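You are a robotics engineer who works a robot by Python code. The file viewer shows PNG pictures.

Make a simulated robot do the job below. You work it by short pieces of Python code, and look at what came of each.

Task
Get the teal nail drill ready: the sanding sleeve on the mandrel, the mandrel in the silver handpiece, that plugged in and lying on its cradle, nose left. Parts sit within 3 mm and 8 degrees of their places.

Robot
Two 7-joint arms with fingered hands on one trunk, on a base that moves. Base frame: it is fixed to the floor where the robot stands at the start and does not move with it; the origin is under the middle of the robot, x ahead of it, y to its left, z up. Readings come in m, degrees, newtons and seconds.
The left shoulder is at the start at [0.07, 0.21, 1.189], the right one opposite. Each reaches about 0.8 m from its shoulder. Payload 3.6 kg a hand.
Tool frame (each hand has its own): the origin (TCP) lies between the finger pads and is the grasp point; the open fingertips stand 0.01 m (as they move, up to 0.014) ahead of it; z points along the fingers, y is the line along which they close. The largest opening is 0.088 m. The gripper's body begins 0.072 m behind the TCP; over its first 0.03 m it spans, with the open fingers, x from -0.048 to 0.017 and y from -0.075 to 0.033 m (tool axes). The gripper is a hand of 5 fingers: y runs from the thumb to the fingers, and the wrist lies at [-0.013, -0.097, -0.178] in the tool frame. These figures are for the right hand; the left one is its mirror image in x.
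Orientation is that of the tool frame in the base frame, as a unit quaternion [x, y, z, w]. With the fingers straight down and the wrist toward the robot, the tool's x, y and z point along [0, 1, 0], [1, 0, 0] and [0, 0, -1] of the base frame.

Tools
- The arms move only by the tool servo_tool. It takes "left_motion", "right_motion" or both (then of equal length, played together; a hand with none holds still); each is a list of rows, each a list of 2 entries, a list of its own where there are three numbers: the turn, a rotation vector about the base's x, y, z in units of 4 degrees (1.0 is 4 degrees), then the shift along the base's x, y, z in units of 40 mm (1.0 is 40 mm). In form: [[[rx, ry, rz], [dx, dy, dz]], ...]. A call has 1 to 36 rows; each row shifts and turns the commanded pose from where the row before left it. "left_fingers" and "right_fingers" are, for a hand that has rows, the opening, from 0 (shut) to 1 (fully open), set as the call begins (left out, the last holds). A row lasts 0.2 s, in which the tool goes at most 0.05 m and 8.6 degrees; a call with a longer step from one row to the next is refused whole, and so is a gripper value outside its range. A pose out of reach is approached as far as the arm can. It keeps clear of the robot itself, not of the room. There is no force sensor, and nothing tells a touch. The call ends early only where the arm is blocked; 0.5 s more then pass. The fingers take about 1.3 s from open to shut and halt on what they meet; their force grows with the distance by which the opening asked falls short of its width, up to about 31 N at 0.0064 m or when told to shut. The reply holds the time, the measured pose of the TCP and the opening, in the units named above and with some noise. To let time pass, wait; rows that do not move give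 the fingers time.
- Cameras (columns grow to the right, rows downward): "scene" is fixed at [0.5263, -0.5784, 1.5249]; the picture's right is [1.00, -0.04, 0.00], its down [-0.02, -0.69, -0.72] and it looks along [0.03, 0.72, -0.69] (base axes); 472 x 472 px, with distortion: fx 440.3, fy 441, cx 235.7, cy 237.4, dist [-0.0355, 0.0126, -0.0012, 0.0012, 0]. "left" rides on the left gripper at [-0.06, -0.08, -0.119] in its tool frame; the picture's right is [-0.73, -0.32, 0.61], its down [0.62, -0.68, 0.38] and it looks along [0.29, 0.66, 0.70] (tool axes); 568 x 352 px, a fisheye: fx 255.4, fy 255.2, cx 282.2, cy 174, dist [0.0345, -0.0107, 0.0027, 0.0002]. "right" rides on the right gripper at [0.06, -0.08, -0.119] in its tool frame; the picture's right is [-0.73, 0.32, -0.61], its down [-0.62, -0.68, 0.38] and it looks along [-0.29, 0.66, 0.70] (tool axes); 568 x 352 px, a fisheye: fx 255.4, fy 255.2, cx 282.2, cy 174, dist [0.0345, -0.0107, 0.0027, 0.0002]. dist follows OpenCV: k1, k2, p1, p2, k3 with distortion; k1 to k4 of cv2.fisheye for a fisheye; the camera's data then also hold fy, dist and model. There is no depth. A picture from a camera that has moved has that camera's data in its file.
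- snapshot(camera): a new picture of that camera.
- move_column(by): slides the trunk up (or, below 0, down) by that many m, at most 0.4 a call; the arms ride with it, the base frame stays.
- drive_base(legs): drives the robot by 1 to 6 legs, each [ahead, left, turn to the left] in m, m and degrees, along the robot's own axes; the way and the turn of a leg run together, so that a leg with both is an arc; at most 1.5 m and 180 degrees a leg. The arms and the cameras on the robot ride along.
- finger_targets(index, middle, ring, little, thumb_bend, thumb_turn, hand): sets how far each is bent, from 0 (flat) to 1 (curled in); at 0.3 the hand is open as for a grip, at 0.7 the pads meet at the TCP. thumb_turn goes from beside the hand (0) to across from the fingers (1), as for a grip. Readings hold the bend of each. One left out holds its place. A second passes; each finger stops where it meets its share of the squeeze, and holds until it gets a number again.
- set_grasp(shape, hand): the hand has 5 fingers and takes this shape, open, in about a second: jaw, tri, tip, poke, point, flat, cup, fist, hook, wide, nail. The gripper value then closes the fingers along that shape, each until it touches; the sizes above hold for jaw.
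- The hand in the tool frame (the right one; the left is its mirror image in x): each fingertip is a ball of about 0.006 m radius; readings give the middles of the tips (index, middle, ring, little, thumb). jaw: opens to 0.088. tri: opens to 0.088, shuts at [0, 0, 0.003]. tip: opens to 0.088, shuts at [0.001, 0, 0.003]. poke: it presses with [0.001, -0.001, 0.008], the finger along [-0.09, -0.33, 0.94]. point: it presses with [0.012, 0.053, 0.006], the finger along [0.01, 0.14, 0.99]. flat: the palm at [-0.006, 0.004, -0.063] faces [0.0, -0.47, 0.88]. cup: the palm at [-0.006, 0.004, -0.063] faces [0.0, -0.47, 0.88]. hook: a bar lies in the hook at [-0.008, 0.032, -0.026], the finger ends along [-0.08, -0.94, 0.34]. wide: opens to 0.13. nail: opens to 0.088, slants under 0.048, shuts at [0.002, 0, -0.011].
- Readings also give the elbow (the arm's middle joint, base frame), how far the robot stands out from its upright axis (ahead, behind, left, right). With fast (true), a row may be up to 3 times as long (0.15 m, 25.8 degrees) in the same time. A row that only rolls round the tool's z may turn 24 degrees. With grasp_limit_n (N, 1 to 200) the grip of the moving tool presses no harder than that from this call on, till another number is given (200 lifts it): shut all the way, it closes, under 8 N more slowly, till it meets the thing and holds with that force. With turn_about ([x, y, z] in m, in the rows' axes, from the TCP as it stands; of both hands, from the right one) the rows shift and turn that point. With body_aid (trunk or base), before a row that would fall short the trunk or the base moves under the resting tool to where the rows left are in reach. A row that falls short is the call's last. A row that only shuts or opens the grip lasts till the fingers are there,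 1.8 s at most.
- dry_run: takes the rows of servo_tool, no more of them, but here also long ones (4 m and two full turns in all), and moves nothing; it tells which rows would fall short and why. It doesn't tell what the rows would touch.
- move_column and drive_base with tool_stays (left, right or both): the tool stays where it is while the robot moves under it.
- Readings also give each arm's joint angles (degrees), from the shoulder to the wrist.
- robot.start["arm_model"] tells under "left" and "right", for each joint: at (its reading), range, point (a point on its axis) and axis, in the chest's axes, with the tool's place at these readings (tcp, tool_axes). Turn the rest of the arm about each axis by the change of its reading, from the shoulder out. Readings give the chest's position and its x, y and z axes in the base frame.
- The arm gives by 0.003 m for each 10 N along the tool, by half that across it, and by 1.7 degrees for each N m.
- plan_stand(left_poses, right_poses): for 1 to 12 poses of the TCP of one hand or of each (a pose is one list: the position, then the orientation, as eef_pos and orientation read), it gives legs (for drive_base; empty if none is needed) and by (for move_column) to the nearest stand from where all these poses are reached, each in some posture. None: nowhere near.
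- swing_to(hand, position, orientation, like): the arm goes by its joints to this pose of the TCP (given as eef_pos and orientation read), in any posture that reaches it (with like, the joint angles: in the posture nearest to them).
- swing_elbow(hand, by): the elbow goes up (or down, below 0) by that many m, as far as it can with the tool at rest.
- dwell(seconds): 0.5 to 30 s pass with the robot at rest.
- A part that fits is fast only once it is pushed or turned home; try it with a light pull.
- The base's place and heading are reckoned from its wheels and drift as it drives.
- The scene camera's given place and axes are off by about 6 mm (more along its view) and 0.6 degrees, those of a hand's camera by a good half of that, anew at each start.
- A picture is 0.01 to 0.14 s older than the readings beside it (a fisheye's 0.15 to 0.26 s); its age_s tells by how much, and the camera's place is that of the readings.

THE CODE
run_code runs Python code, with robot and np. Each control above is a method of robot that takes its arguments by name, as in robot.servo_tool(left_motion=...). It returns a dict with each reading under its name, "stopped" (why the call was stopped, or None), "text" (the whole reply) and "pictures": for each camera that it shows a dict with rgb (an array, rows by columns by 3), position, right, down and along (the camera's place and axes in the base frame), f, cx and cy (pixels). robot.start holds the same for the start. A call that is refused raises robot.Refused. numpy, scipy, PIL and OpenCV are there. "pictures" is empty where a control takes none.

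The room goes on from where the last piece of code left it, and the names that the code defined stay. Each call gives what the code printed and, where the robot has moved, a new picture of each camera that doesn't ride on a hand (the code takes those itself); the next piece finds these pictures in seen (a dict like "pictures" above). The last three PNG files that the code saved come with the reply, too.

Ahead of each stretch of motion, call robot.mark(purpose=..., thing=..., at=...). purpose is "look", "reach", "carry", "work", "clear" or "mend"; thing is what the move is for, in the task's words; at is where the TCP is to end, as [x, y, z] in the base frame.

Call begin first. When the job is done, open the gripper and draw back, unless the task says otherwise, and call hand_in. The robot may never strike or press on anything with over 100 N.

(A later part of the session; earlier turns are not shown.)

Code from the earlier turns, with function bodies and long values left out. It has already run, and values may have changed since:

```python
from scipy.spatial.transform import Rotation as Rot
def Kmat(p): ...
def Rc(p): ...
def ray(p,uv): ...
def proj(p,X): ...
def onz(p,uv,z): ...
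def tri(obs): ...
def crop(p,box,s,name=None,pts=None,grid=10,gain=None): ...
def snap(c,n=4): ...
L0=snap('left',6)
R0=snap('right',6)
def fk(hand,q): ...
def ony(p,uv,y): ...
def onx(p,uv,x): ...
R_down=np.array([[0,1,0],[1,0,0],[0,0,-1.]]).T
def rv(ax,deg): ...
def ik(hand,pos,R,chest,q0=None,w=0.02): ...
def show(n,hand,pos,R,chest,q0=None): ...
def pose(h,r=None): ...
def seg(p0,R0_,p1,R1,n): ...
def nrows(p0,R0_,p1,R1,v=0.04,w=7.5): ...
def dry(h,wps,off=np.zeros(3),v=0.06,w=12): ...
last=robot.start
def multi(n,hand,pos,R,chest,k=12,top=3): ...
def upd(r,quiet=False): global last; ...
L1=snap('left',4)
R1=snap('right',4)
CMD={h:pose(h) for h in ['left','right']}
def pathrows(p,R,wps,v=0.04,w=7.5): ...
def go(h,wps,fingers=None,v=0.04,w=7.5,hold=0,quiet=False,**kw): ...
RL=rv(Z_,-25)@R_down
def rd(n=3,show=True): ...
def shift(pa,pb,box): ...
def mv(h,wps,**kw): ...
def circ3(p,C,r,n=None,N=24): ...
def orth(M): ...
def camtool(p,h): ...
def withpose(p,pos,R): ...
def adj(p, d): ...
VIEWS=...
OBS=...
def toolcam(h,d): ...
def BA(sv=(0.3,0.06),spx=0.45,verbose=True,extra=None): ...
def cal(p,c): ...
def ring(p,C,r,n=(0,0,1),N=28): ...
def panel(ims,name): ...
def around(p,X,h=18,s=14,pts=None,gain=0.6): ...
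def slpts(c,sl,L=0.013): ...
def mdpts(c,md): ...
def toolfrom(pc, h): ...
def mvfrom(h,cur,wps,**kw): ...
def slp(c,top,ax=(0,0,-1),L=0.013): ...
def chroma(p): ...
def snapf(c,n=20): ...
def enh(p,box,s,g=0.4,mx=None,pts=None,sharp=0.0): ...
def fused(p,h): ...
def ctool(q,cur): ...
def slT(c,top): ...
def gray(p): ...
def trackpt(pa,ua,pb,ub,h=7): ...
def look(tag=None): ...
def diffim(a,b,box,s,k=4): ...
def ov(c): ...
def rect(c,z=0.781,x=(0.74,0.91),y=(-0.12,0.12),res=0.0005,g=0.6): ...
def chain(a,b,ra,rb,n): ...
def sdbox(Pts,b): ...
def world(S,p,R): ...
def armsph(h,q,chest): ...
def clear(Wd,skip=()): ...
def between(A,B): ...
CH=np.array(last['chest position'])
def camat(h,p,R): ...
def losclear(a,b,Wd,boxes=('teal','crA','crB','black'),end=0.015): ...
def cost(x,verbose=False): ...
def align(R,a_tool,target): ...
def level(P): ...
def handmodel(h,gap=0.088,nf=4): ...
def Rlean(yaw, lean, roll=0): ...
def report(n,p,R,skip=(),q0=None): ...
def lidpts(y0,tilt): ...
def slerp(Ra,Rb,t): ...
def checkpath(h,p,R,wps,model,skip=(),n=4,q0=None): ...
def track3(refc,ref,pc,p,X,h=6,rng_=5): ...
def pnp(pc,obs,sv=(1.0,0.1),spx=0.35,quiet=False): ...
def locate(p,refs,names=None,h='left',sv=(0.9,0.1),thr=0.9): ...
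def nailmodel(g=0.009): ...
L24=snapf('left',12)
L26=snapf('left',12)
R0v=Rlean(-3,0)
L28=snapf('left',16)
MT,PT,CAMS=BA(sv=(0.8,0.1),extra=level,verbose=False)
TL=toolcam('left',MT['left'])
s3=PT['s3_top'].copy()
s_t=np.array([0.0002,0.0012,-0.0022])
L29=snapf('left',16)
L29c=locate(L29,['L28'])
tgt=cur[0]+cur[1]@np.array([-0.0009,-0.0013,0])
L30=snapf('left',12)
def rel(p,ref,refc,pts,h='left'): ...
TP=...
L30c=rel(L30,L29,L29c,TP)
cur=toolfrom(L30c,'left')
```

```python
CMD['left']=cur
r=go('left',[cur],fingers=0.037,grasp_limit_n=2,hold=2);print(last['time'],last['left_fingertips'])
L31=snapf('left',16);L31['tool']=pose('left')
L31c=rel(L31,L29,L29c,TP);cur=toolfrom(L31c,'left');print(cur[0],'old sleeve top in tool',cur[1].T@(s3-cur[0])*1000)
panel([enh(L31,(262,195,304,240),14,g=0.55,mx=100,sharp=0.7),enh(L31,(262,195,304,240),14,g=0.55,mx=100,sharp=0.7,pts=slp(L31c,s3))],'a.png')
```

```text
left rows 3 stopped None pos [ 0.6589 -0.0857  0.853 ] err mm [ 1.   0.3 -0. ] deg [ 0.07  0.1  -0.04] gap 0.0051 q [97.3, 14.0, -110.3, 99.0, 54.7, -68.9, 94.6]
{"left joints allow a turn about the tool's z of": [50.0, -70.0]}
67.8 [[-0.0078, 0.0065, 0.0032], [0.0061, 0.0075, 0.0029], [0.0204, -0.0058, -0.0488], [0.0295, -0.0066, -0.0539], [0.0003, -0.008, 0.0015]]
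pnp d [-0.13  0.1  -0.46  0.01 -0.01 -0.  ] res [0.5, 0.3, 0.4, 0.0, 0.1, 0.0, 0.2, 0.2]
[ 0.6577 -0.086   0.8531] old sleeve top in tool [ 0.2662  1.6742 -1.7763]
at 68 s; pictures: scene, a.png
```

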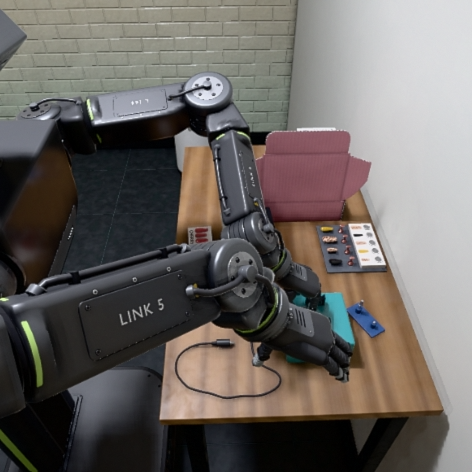

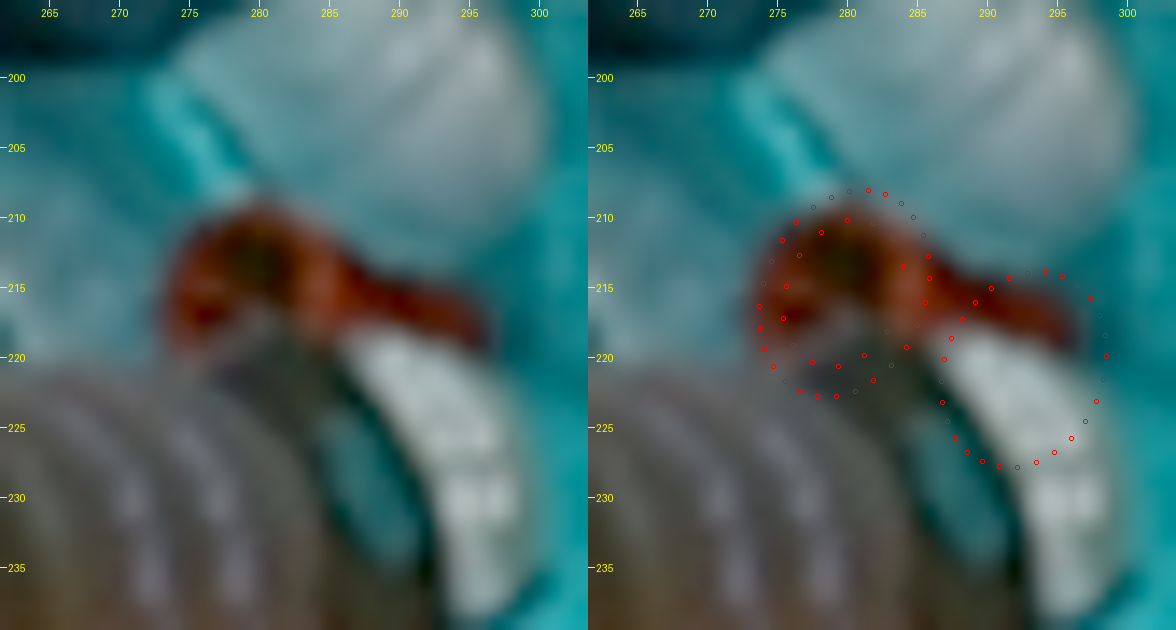

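```python
s_t=np.array([0.0003,0.0016,-0.0022]);md=PT['m2_top'].copy()
over=md+[0,0.0003,0]-RL@s_t;over[2]=md[2]+0.0105+0.0055
wps=[(cur[0]+[0,0,0.012],cur[1]),(cur[0]+[0.003,0,0.033],cur[1]),([0.765,-0.05,0.886],slerp(cur[1],RL,0.9)),([over[0]-0.002,over[1],0.862],RL),(over+[0,0,0.006],RL),(over,RL)]
checkpath('left',*cur,wps+[(over-[0,0,0.021],RL)],handmodel('left',0.004,2),skip=('mandrel',),n=2)
robot.mark(purpose='carry',thing='sanding sleeve',at=[round(over[0],4),round(over[1],4),0.82])
r=mvfrom('left',cur,wps,v=0.028,hold=3);print(last['time'],last['left_fingertips'])
L32=snapf('left',24);L32['tool']=pose('left');S32=snapf('scene',10);R32=snapf('right',10)
L32c=locate(L32,['L6']);cur=toolfrom(L32c,'left');print(cur[0],over,Rot.from_matrix(cur[1]@RL.T).as_rotvec(degrees=True))
print('mandrel top in tool',cur[1].T@(md-cur[0])*1000)
panel([enh(L32,(262,195,304,240),14,g=0.55,mx=80,sharp=0.7),enh(L32,(262,195,304,240),14,g=0.55,mx=80,sharp=0.7,pts=slp(TL,s_t,(0,0,1)))],'a.png')
enh(L32,(283,205,335,247),18,g=0.7,sharp=1.0,pts=np.vstack([ring(L32c,md,0.003),ring(L32c,PT['m2_fl'],0.0045)])).save('b.png')
panel([enh(S32,(350,283,378,311),20,g=0.6,sharp=0.5),enh(R32,(113,50,141,78),20,g=0.6,sharp=1)],'c.png')
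```

```text
[ 0.658 -0.086  0.865] [ 104   11 -117   98   60  -63   98] m18 {'crA': 7, 'teal': 8, 'crB': 9}
[ 0.661 -0.086  0.886] [ 107   11 -117   98   64  -62   96] m18 {'crA': 12, 'crB': 14, 'teal': 25}
[ 0.765 -0.05   0.886] [ 89  18 -96  74  67 -54  42] m23 {'crA': 13, 'crB': 32, 'teal': 35}
[ 0.791 -0.04   0.862] [ 83  16 -91  64  68 -52  30] m28 {'teal': 28, 'crA': 51, 'pin': 57}
[ 0.793 -0.04   0.845] [ 81  15 -89  62  66 -51  29] m30 {'teal': 24, 'pin': 42, 'crA': 54}
[ 0.793 -0.04   0.839] [ 80  15 -88  62  65 -51  29] m30 {'teal': 21, 'pin': 37, 'table': 50}
[ 0.793 -0.04   0.818] [ 77  14 -87  60  62 -50  28] m31 {'teal': 12, 'pin': 22, 'table': 29}
left rows 13 stopped None pos [ 0.7928 -0.0411  0.8394] err mm [-0.2 -0.9  0.1] deg [-0.25 -0.03 -0.07] gap 0.0056 q [89.3, 14.6, -105.6, 63.5, 76.1, -42.4, 34.4]
{"left joints allow a turn about the tool's z of": [50.0, -70.0]}
70.5 [[-0.0078, 0.0065, 0.0032], [0.0062, 0.0082, 0.0018], [0.0204, -0.0058, -0.0488], [0.0295, -0.0066, -0.0539], [-0.0017, -0.008, 0.0017]]
['pl_a', 'pl_b', 'pl_c', 'A_far_my', 'A_near_my', 'B_far_my', 'B_near_base_py', 'B_far_base_py', 'B_fl_far_my', 'B_fl_near_my', 'B_fl_far_py', 'B_fl_near_py', 'A_far_py', 'A_near_py', 'B_far_py', 'A_fl_far_py', 'A_fl_far_my', 'A_fl_near_py']
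pnp d [ 0.31 -0.43  0.78  0.06  0.03  0.03] res [0.1, 0.1, 0.0, 0.3, 0.1, 0.0, 0.1, 0.4, 0.1, 0.1, 0.1, 0.0, 0.2, 0.0, 0.1, 0.2, 0.1, 0.1]
[ 0.7931 -0.041   0.8385] [ 0.793  -0.0402  0.8393] [-0.3288 -0.0216 -0.0747]
mandrel top in tool [ 0.778  1.3   15.21 ]
at 71 s; pictures: scene, a.png, b.png, c.png
```

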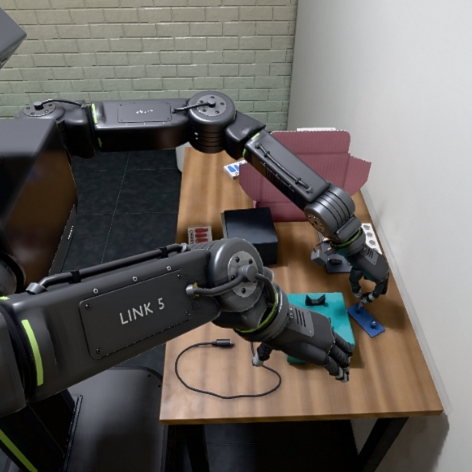

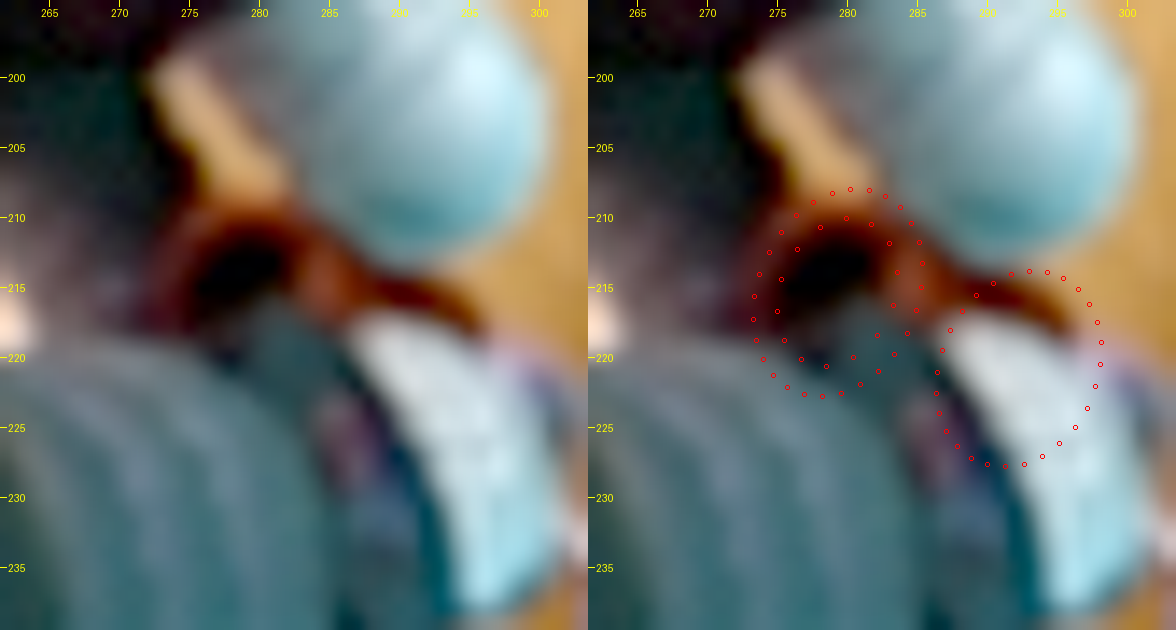

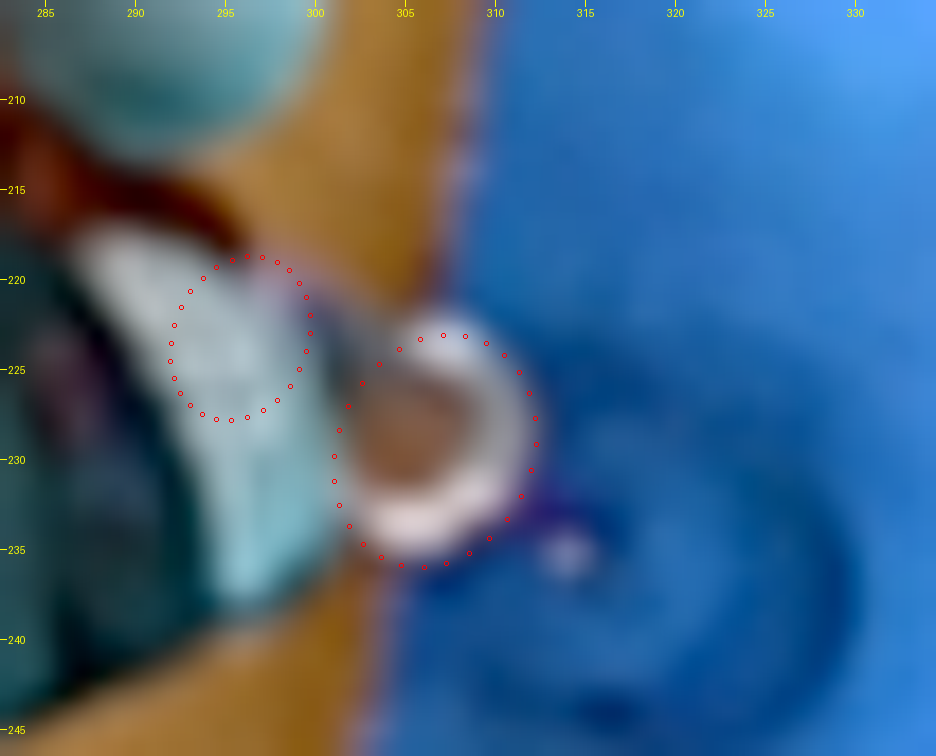

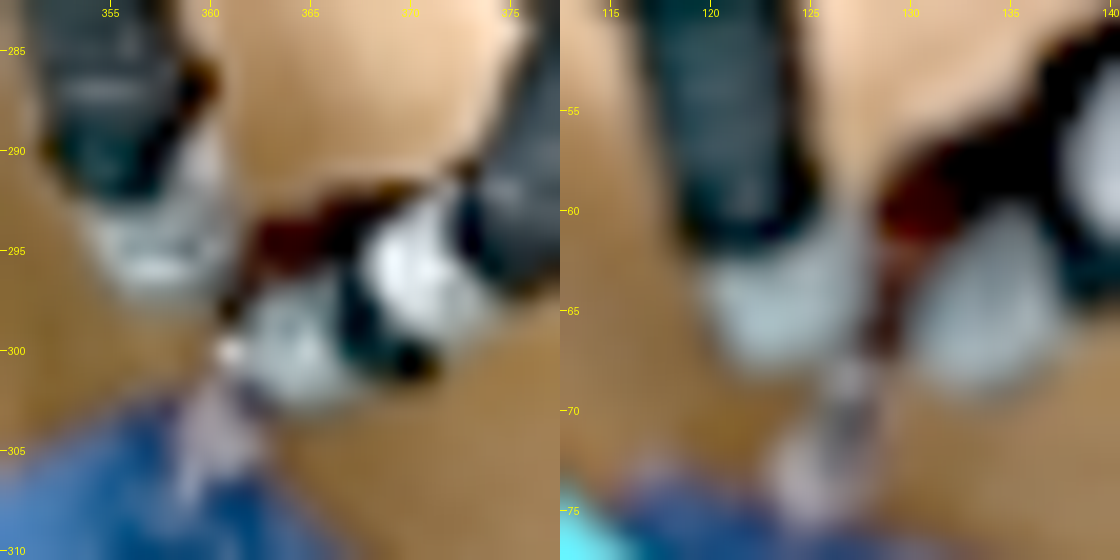

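```python
S32=snapf('scene',30);R32=snapf('right',40)
S32c=cal(S32,'scene');R32c=pnp(cal(R32,'right'),[('pl_a',(151.5,101)),('pl_b',(156.3,86.6))],sv=(1,0.1))
s_t=np.array([0.0005,0.0018,-0.0024]);tp=np.array([[-0.0072,0.007,0.003],[0.0068,0.0075,0.0025],[0,-0.008,0.0017]])
def ov(c):
    ct=ctool(c,cur);return np.vstack([circ3(ct,tp[0],0.006,N=10),circ3(ct,tp[2],0.007,N=10),ring(ct,s_t,0.0042,N=12),ring(c,md,0.003,N=8),ring(c,PT['m2_fl'],0.0045,N=8)])
panel([enh(S32,(352,286,376,310),24,g=0.55,mx=150,sharp=0.3),enh(S32,(352,286,376,310),24,g=0.55,mx=150,sharp=0.3,pts=ov(S32c))],'a.png')
panel([enh(R32,(116,54,140,78),24,g=0.55,mx=150,sharp=0.7),enh(R32,(116,54,140,78),24,g=0.55,mx=150,sharp=0.7,pts=ov(R32c))],'b.png')
```

```text
pnp d [ 0.64  0.03  0.31 -0.01  0.06  0.01] res [0.2, 0.1]
at 71 s; pictures: a.png, b.png
```

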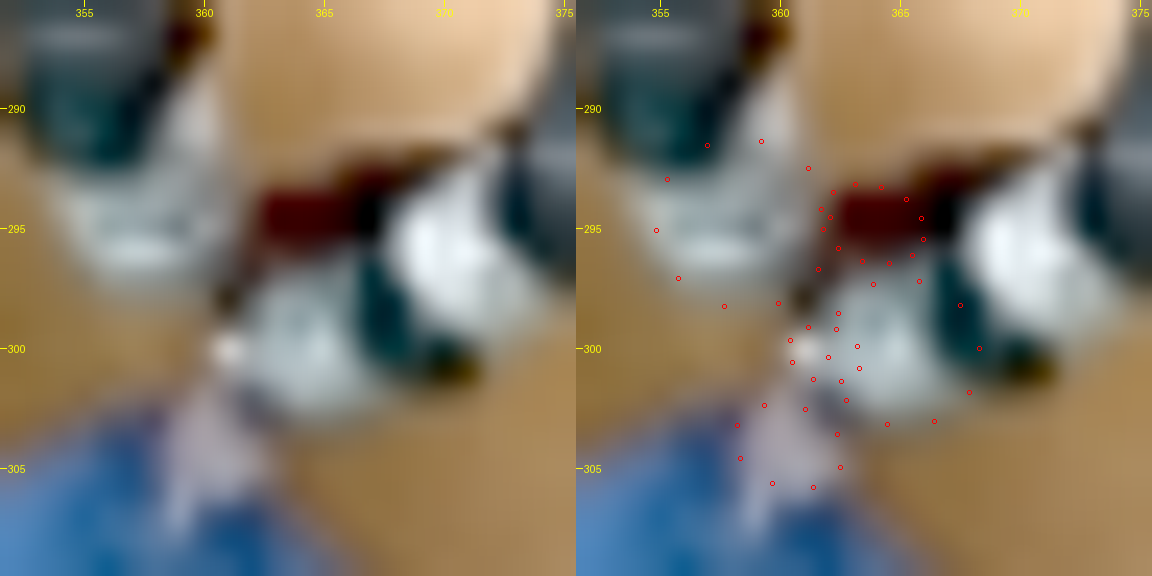

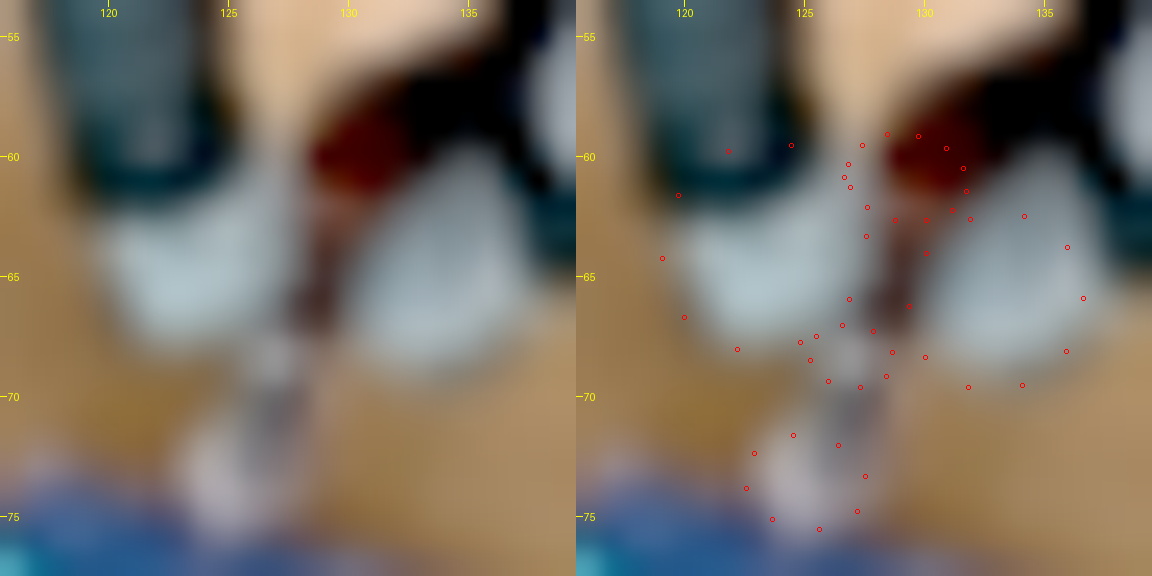

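```python
robot.mark(purpose='work',thing='sanding sleeve onto the mandrel',at=[0.793,-0.041,0.818])
r=mvfrom('left',cur,[(cur[0]+[0,0,-0.008],cur[1])],v=0.002,hold=2)
def look():
    global cur
    p=snapf('left',20);p['tool']=pose('left');pc=cal(fused(p,'left'),'left')
    pc=rel(p,L32,L32c,['pl_a','pl_b','pl_c','A_far_my','B_far_my','B_far_base_py','B_fl_far_my','B_fl_near_my','B_fl_far_py','B_fl_near_py','A_far_py','B_far_py','A_fl_far_py','A_fl_far_my'])
    cur=toolfrom(pc,'left');print('tool',cur[0],Rot.from_matrix(cur[1]@RL.T).as_rotvec(degrees=True),'mandrel top in tool',cur[1].T@(md-cur[0])*1000,last['left_fingertips'])
    panel([enh(p,(262,195,304,240),14,g=0.55,mx=80,sharp=0.7),enh(L32,(262,195,304,240),14,g=0.55,mx=80,sharp=0.7)],'a.png')
    enh(p,(275,200,327,242),18,g=0.7,sharp=1.0,pts=np.vstack([ring(pc,md,0.003),ring(pc,PT['m2_fl'],0.0045)])).save('b.png')
    S_=snapf('scene',12);R_=snapf('right',16)
    panel([enh(S_,(350,287,376,313),22,g=0.55,mx=150,sharp=0.3),enh(R_,(114,55,140,81),22,g=0.55,mx=150,sharp=0.7)],'c.png')
    return p,pc
L33,L33c=look()
```

```text
left rows 7 stopped None pos [ 0.7935 -0.0417  0.8315] err mm [ 0.4 -0.7  1. ] deg [ 0.07 -0.    0.01] gap 0.0056 q [88.4, 14.3, -105.6, 62.8, 75.6, -41.8, 34.3]
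{"left joints allow a turn about the tool's z of": [40.0, -70.0]}
pnp d [-0.38 -0.46 -0.24  0.03 -0.01  0.07] res [0.2, 0.2, 0.1, 0.2, 0.1, 0.2, 0.2, 0.1, 0.3, 0.2, 0.1, 0.5, 0.1, 0.1]
tool [ 0.7931 -0.0413  0.8314] [-0.2693  0.0048 -0.0603] mandrel top in tool [0.9525 1.1945 8.113 ] [[-0.0078, 0.0065, 0.0032], [0.0062, 0.0082, 0.0018], [0.0204, -0.0058, -0.0488], [0.0295, -0.0066, -0.0539], [-0.0017, -0.008, 0.0017]]
at 72 s; pictures: scene, a.png, b.png, c.png
```

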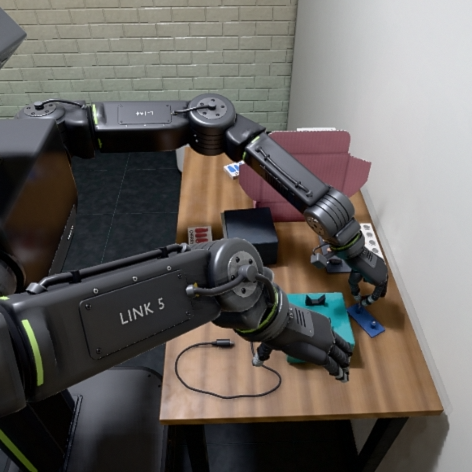

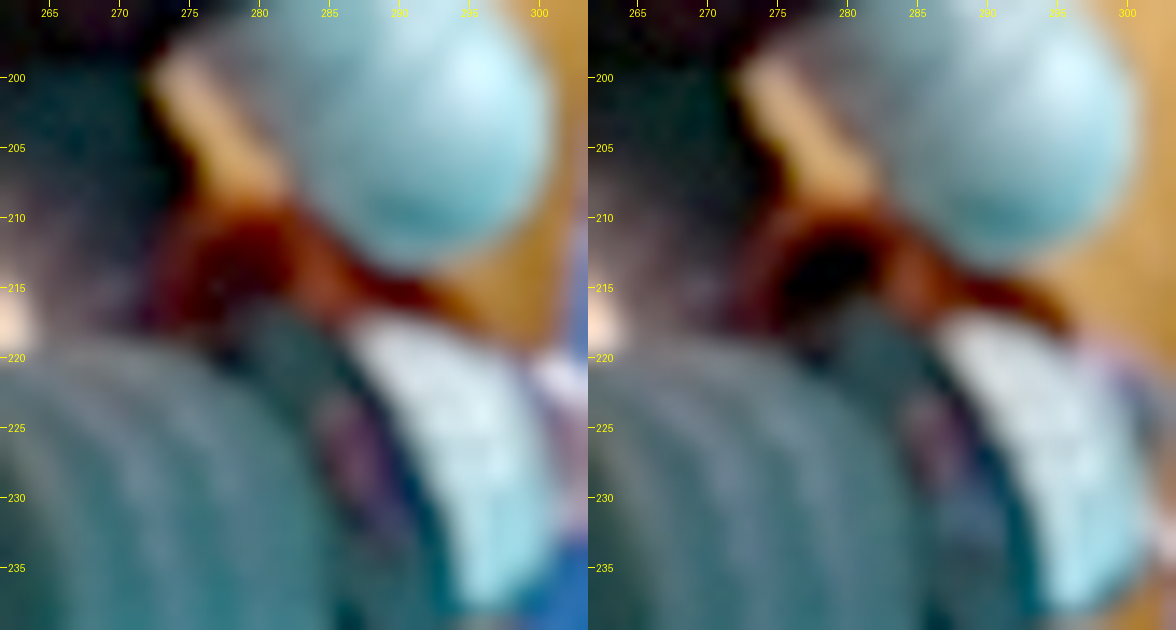

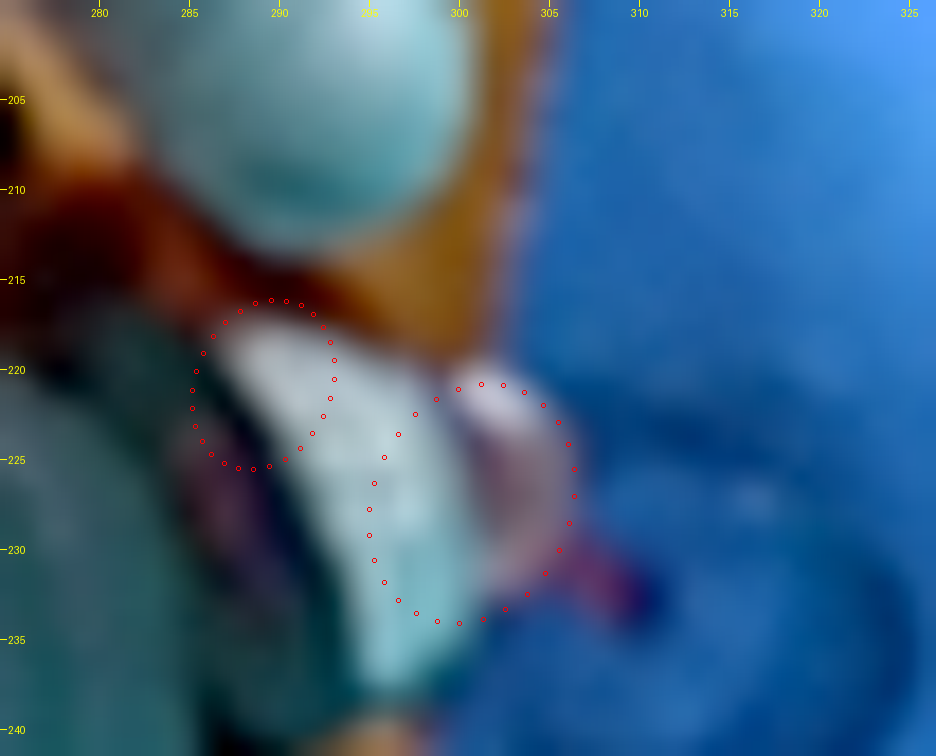

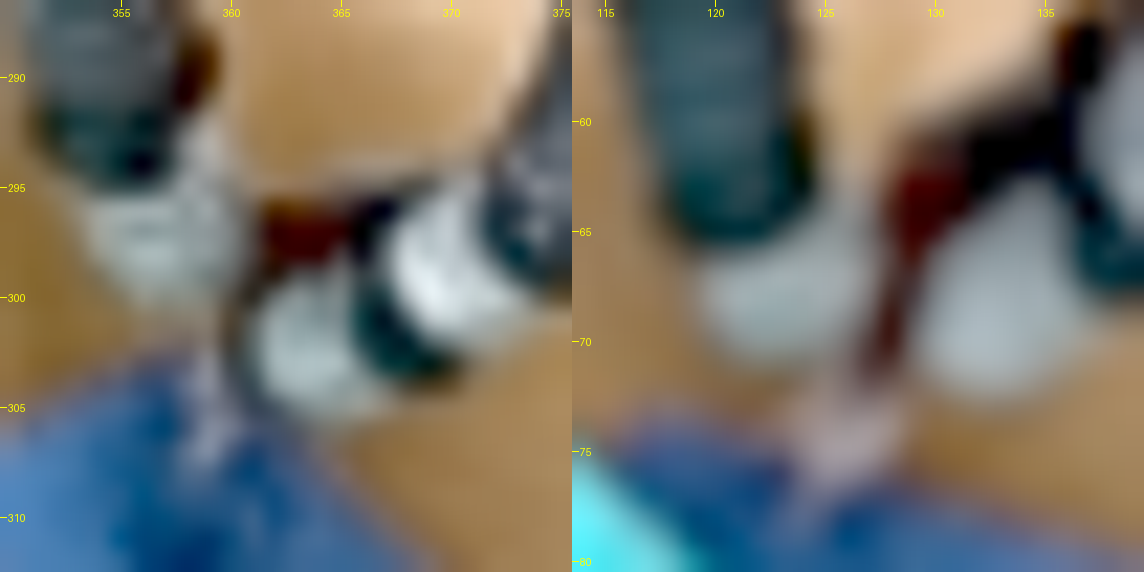

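```python
r=mvfrom('left',cur,[(cur[0]+[0,0.0008,-0.007],cur[1])],v=0.0024,hold=2)
L34,L34c=look()
```

```text
left rows 5 stopped None pos [ 0.7941 -0.0409  0.8228] err mm [ 1.  -0.4 -1.6] deg [ 0.01 -0.03 -0.01] gap 0.0056 q [88.7, 14.0, -107.8, 62.5, 76.4, -40.1, 34.9]
{"left joints allow a turn about the tool's z of": [40.0, -70.0]}
pnp d [-0.53 -0.8  -0.26  0.05  0.03  0.02] res [0.2, 0.3, 0.1, 0.2, 0.1, 0.0, 0.4, 0.3, 0.2, 0.3, 0.2, 0.0, 0.1]
tool [ 0.793  -0.0404  0.8241] [-0.3256 -0.0348 -0.0499] mandrel top in tool [0.1431 1.6515 0.8119] [[-0.0078, 0.0065, 0.0032], [0.0062, 0.0082, 0.0018], [0.0204, -0.0058, -0.0488], [0.0295, -0.0066, -0.0539], [-0.0017, -0.008, 0.0017]]
at 73 s; pictures: scene, a.png, b.png, c.png
```

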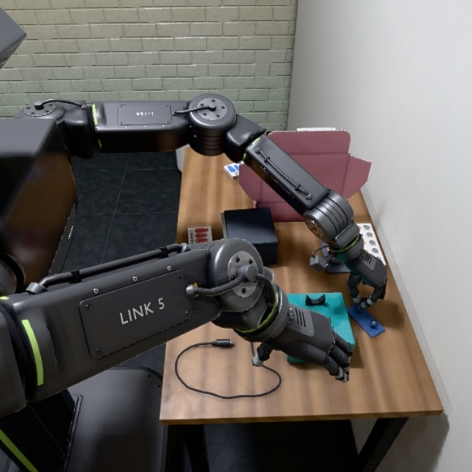

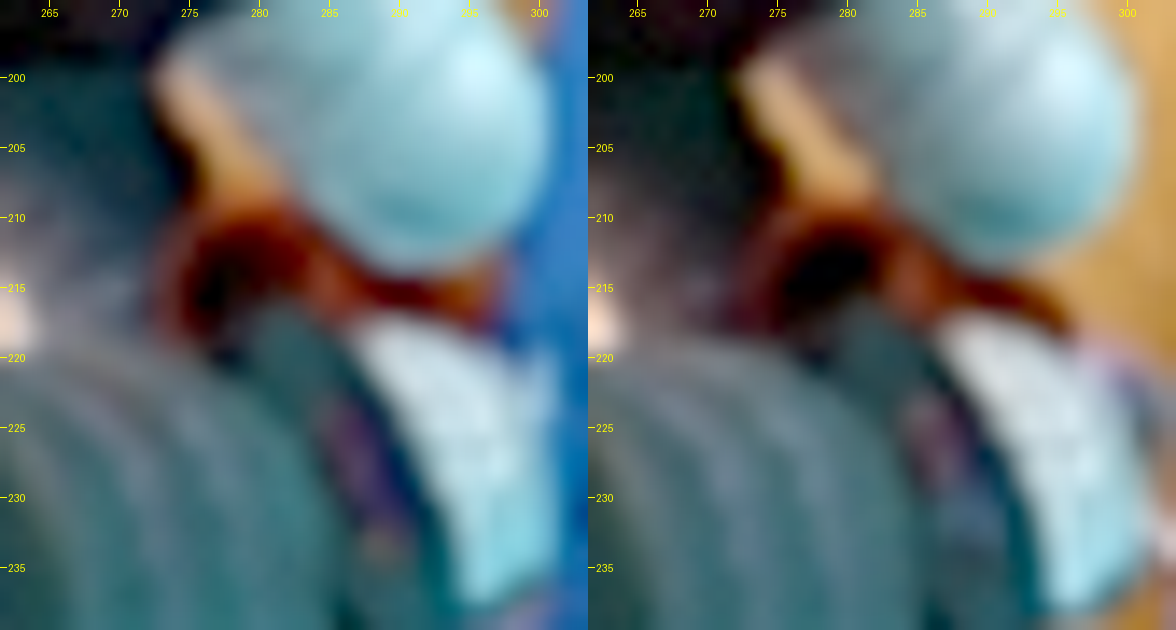

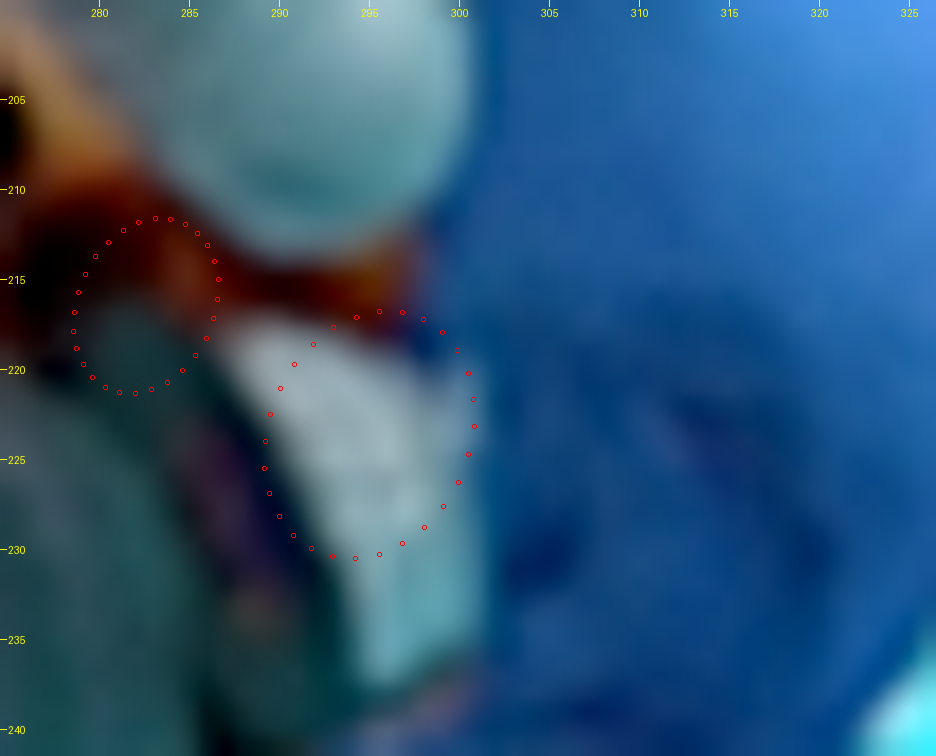

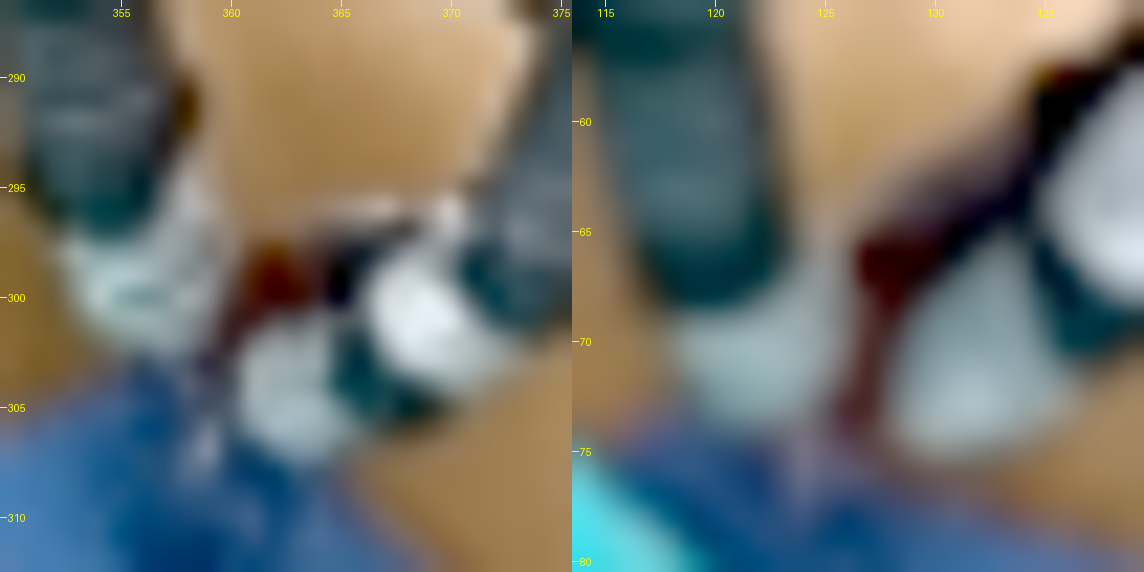

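```python
r=mvfrom('left',cur,[(cur[0]+[0,0.0004,-0.0065],cur[1])],v=0.0033,hold=2)
L35,L35c=look()
```

```text
left rows 4 stopped None pos [ 0.7937 -0.0399  0.8182] err mm [0.7 0.1 0.6] deg [-0.03 -0.05 -0.02] gap 0.0059 q [88.0, 13.8, -107.8, 61.9, 76.2, -39.7, 34.6]
{"left joints allow a turn about the tool's z of": [40.0, -70.0]}
pnp d [-0.18 -1.12 -0.25 -0.01  0.07  0.11] res [0.2, 0.4, 0.1, 0.4, 0.1, 0.3, 0.5, 0.3, 0.2, 0.2, 0.3, 0.1, 0.2]
tool [ 0.7937 -0.0396  0.819 ] [-0.2673 -0.0266 -0.0719] mandrel top in tool [-0.8034  1.3904 -4.2694] [[-0.0078, 0.0065, 0.0032], [0.0062, 0.0082, 0.0018], [0.0204, -0.0058, -0.0488], [0.0295, -0.0066, -0.0539], [-0.0017, -0.008, 0.0017]]
at 74 s; pictures: scene, a.png, b.png, c.png
```

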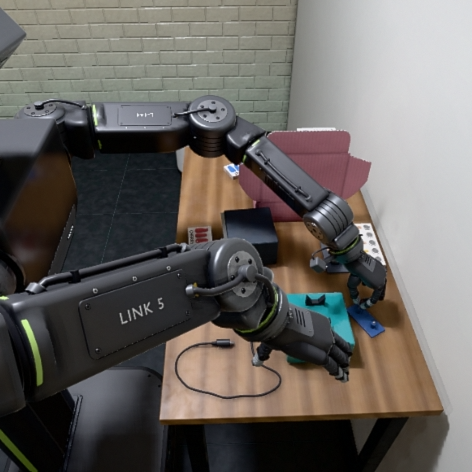

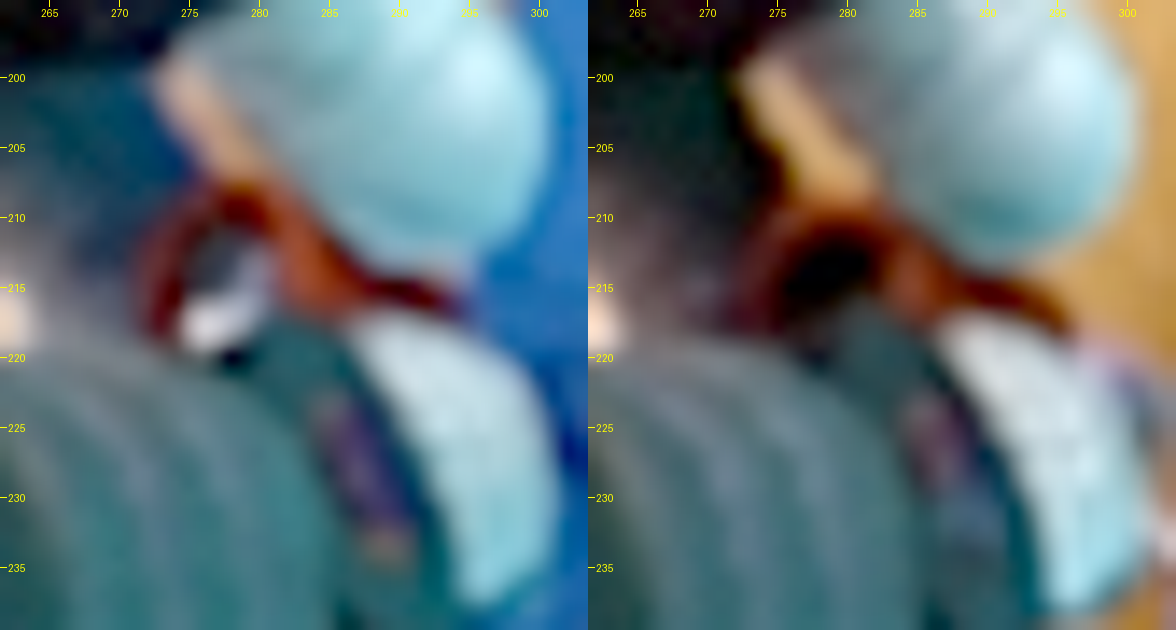

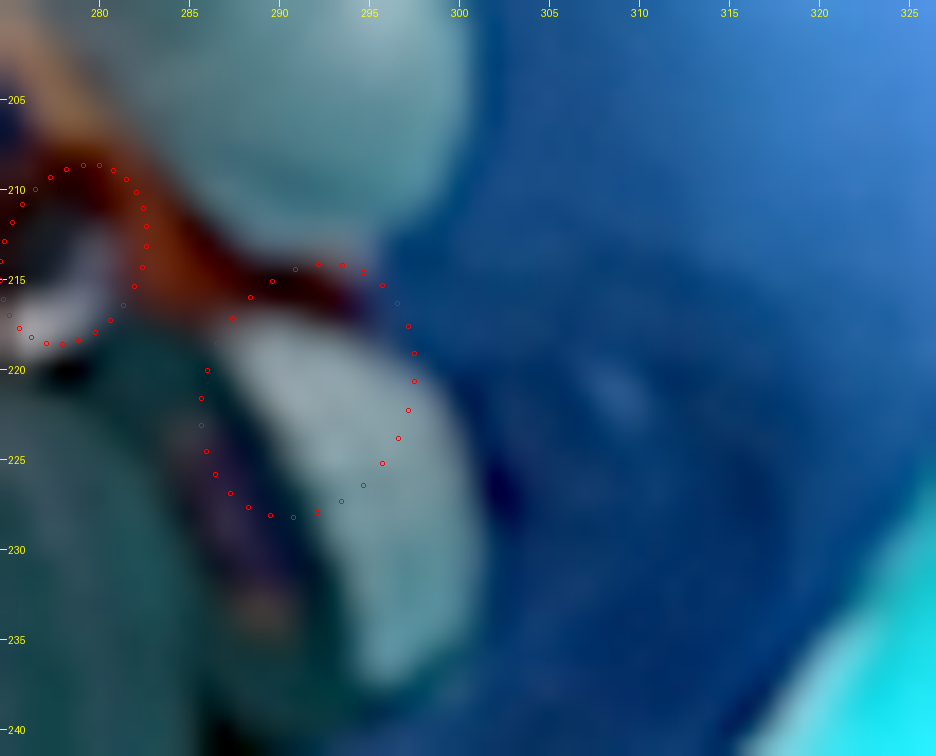

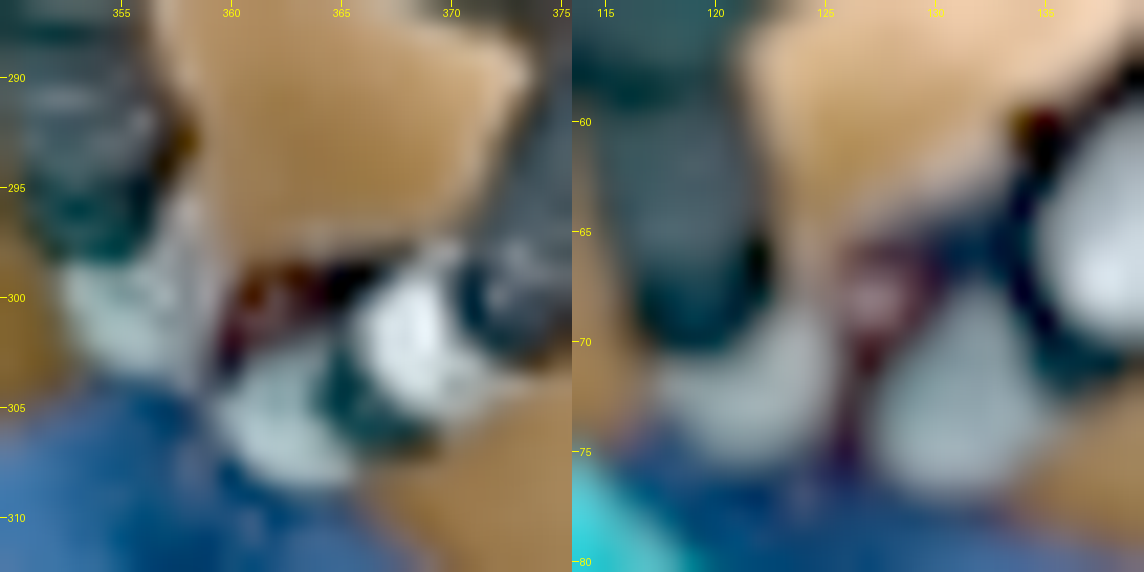

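```python
robot.mark(purpose='carry',thing='mandrel with its sleeve',at=[0.794,-0.039,0.86])
r=mvfrom('left',cur,[(cur[0]+[0,0,0.0075],cur[1])],v=0.004,hold=2)
L36,L36c=look()
```

```text
left rows 4 stopped None pos [ 0.7933 -0.0398  0.8251] err mm [-0.4 -0.2 -1.4] deg [0.01 0.   0.01] gap 0.0064 q [88.6, 14.0, -107.5, 62.5, 76.4, -40.3, 34.7]
{"left joints allow a turn about the tool's z of": [40.0, -70.0]}
pnp d [ 1.47  0.05  0.9   0.02 -0.    0.11] res [0.2, 0.4, 0.0, 0.3, 0.1, 0.2, 0.4, 0.2, 0.1, 0.2, 0.1, 0.0, 0.1]
tool [ 0.7929 -0.04    0.8237] [-0.2164 -0.0548 -0.0862] mandrel top in tool [-0.1192  1.8483  0.4287] [[-0.0078, 0.0065, 0.0032], [0.0071, 0.0081, 0.0027], [0.0204, -0.0058, -0.0488], [0.0295, -0.0066, -0.0539], [0.0002, -0.0076, 0.0018]]
at 75 s; pictures: scene, a.png, b.png, c.png
```

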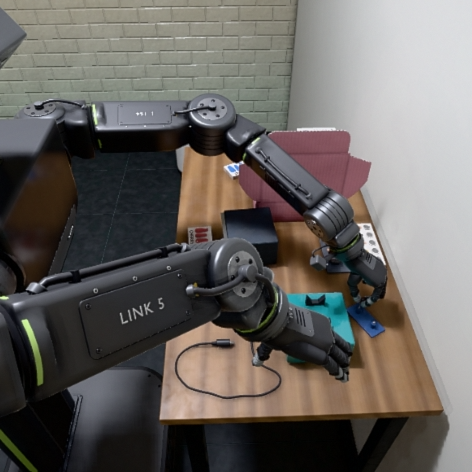

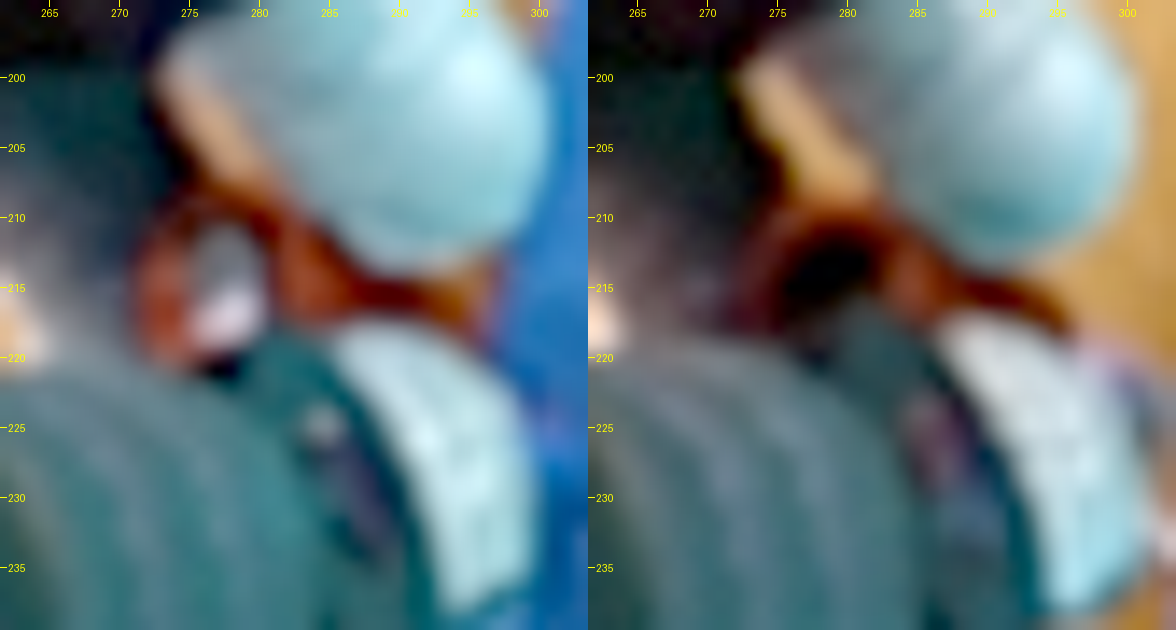

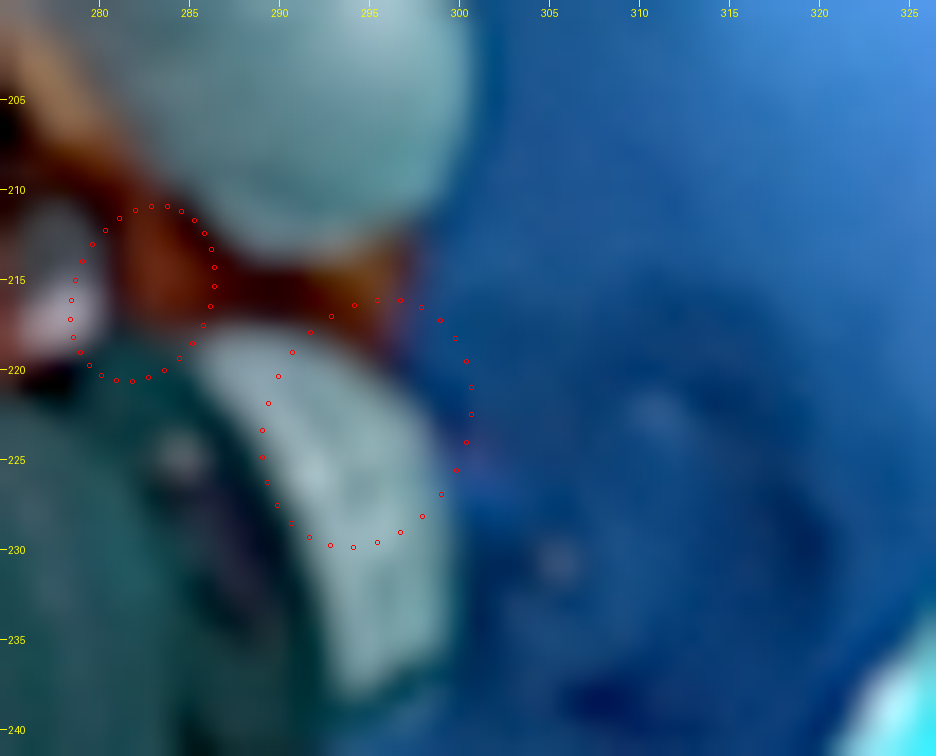

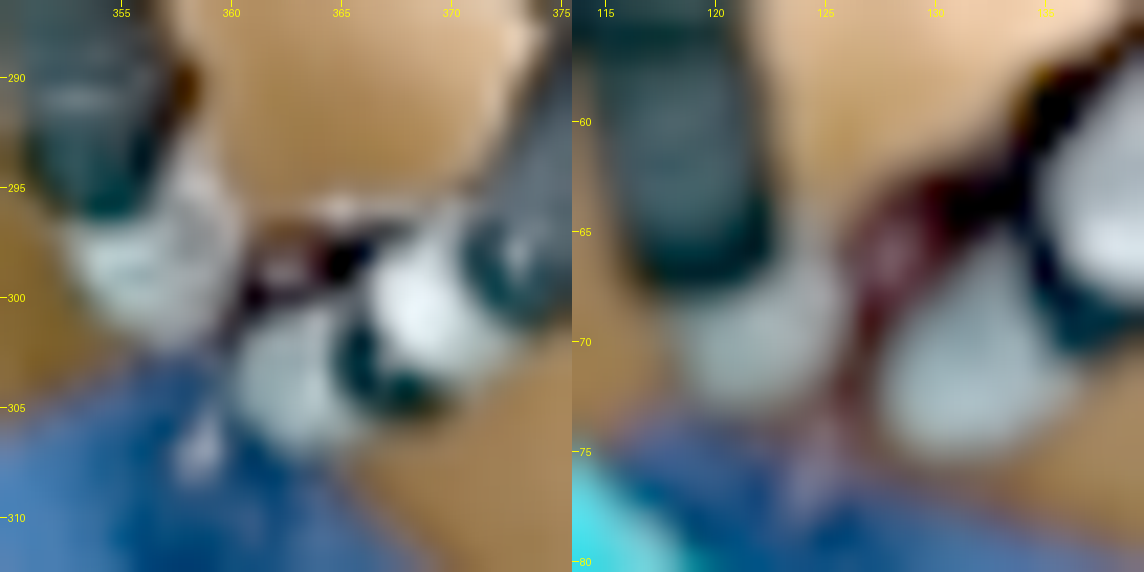

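```python
R36=snapf('right',20);R36['tool']=pose('right')
enh(L1,(455,205,568,315),9,g=0.8,sharp=0.5).save('a.png')
enh(R0,(62,122,137,197),13,g=0.8,sharp=0.5).save('b.png')
panel([enh(R1,(0,135,65,210),9,g=0.8,sharp=0.5),enh(L0,(443,143,523,218),7,g=0.8,sharp=0.5)],'c.png')
q0=np.array(last['right_joint angles'])
for tgtp in [(0.58,-0.14,0.93),(0.60,-0.22,0.98)]:
    q1,e,a,mg,el=ik('right',np.array(tgtp),R_down,CH,[105,20,-118,112,62,-66,100]);print(q1.round(),mg,el)
    for t in np.linspace(0,1,9):
        q=q0+(q1-q0)*t;T,pj=fk('right',q);Wd=np.vstack([world(handmodel('right'),T[:3,3]+CH,T[:3,:3]),armsph('right',q,CH)]);c=clear(Wd);k=min(c,key=c.get)
        LWd=np.vstack([world(handmodel('left',0.004,2),*pose('left')),armsph('left',last['left_joint angles'],CH)])
        print('  ',(T[:3,3]+CH).round(2),(pj[3]+CH).round(2),k,round(c[k],3),round(between(Wd,LWd),3))
```

```text
[ 122.   33. -123.  129.   63.  -65.  103.] 15.332047441780219 [ 0.4298 -0.4113  1.2341]
   [ 0.61 -0.29  1.03] [ 0.29 -0.47  1.3 ] teal 0.225 0.207
   [ 0.59 -0.38  1.04] [ 0.23 -0.52  1.27] wall 0.25 0.316
   [ 0.58 -0.42  1.01] [ 0.19 -0.56  1.2 ] table 0.267 0.317
   [ 0.58 -0.39  0.98] [ 0.2  -0.57  1.13] table 0.225 0.31
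   [ 0.59 -0.32  0.95] [ 0.25 -0.57  1.08] table 0.17 0.243
   [ 0.59 -0.23  0.94] [ 0.31 -0.55  1.07] teal 0.116 0.147
   [ 0.58 -0.15  0.94] [ 0.38 -0.51  1.09] teal 0.073 0.078
   [ 0.57 -0.12  0.93] [ 0.42 -0.46  1.15] teal 0.07 0.052
   [ 0.58 -0.14  0.93] [ 0.43 -0.41  1.23] crB 0.074 0.056
[ 125.   51. -118.  127.   70.  -68.   80.] 13.347047133363773 [ 0.3739 -0.4899  1.2108]
   [ 0.61 -0.29  1.03] [ 0.29 -0.47  1.3 ] teal 0.225 0.207
   [ 0.59 -0.38  1.05] [ 0.23 -0.52  1.28] wall 0.25 0.317
   [ 0.57 -0.43  1.04] [ 0.19 -0.55  1.22] wall 0.273 0.317
   [ 0.57 -0.43  1.  ] [ 0.18 -0.57  1.16] table 0.265 0.317
   [ 0.58 -0.38  0.98] [ 0.21 -0.57  1.12] table 0.224 0.308
   [ 0.59 -0.32  0.97] [ 0.26 -0.57  1.09] table 0.187 0.237
   [ 0.6  -0.25  0.97] [ 0.31 -0.55  1.1 ] teal 0.152 0.167
   [ 0.59 -0.22  0.97] [ 0.36 -0.52  1.15] teal 0.132 0.127
   [ 0.6  -0.22  0.98] [ 0.37 -0.49  1.21] teal 0.143 0.129
at 75 s; pictures: a.png, b.png, c.png
```

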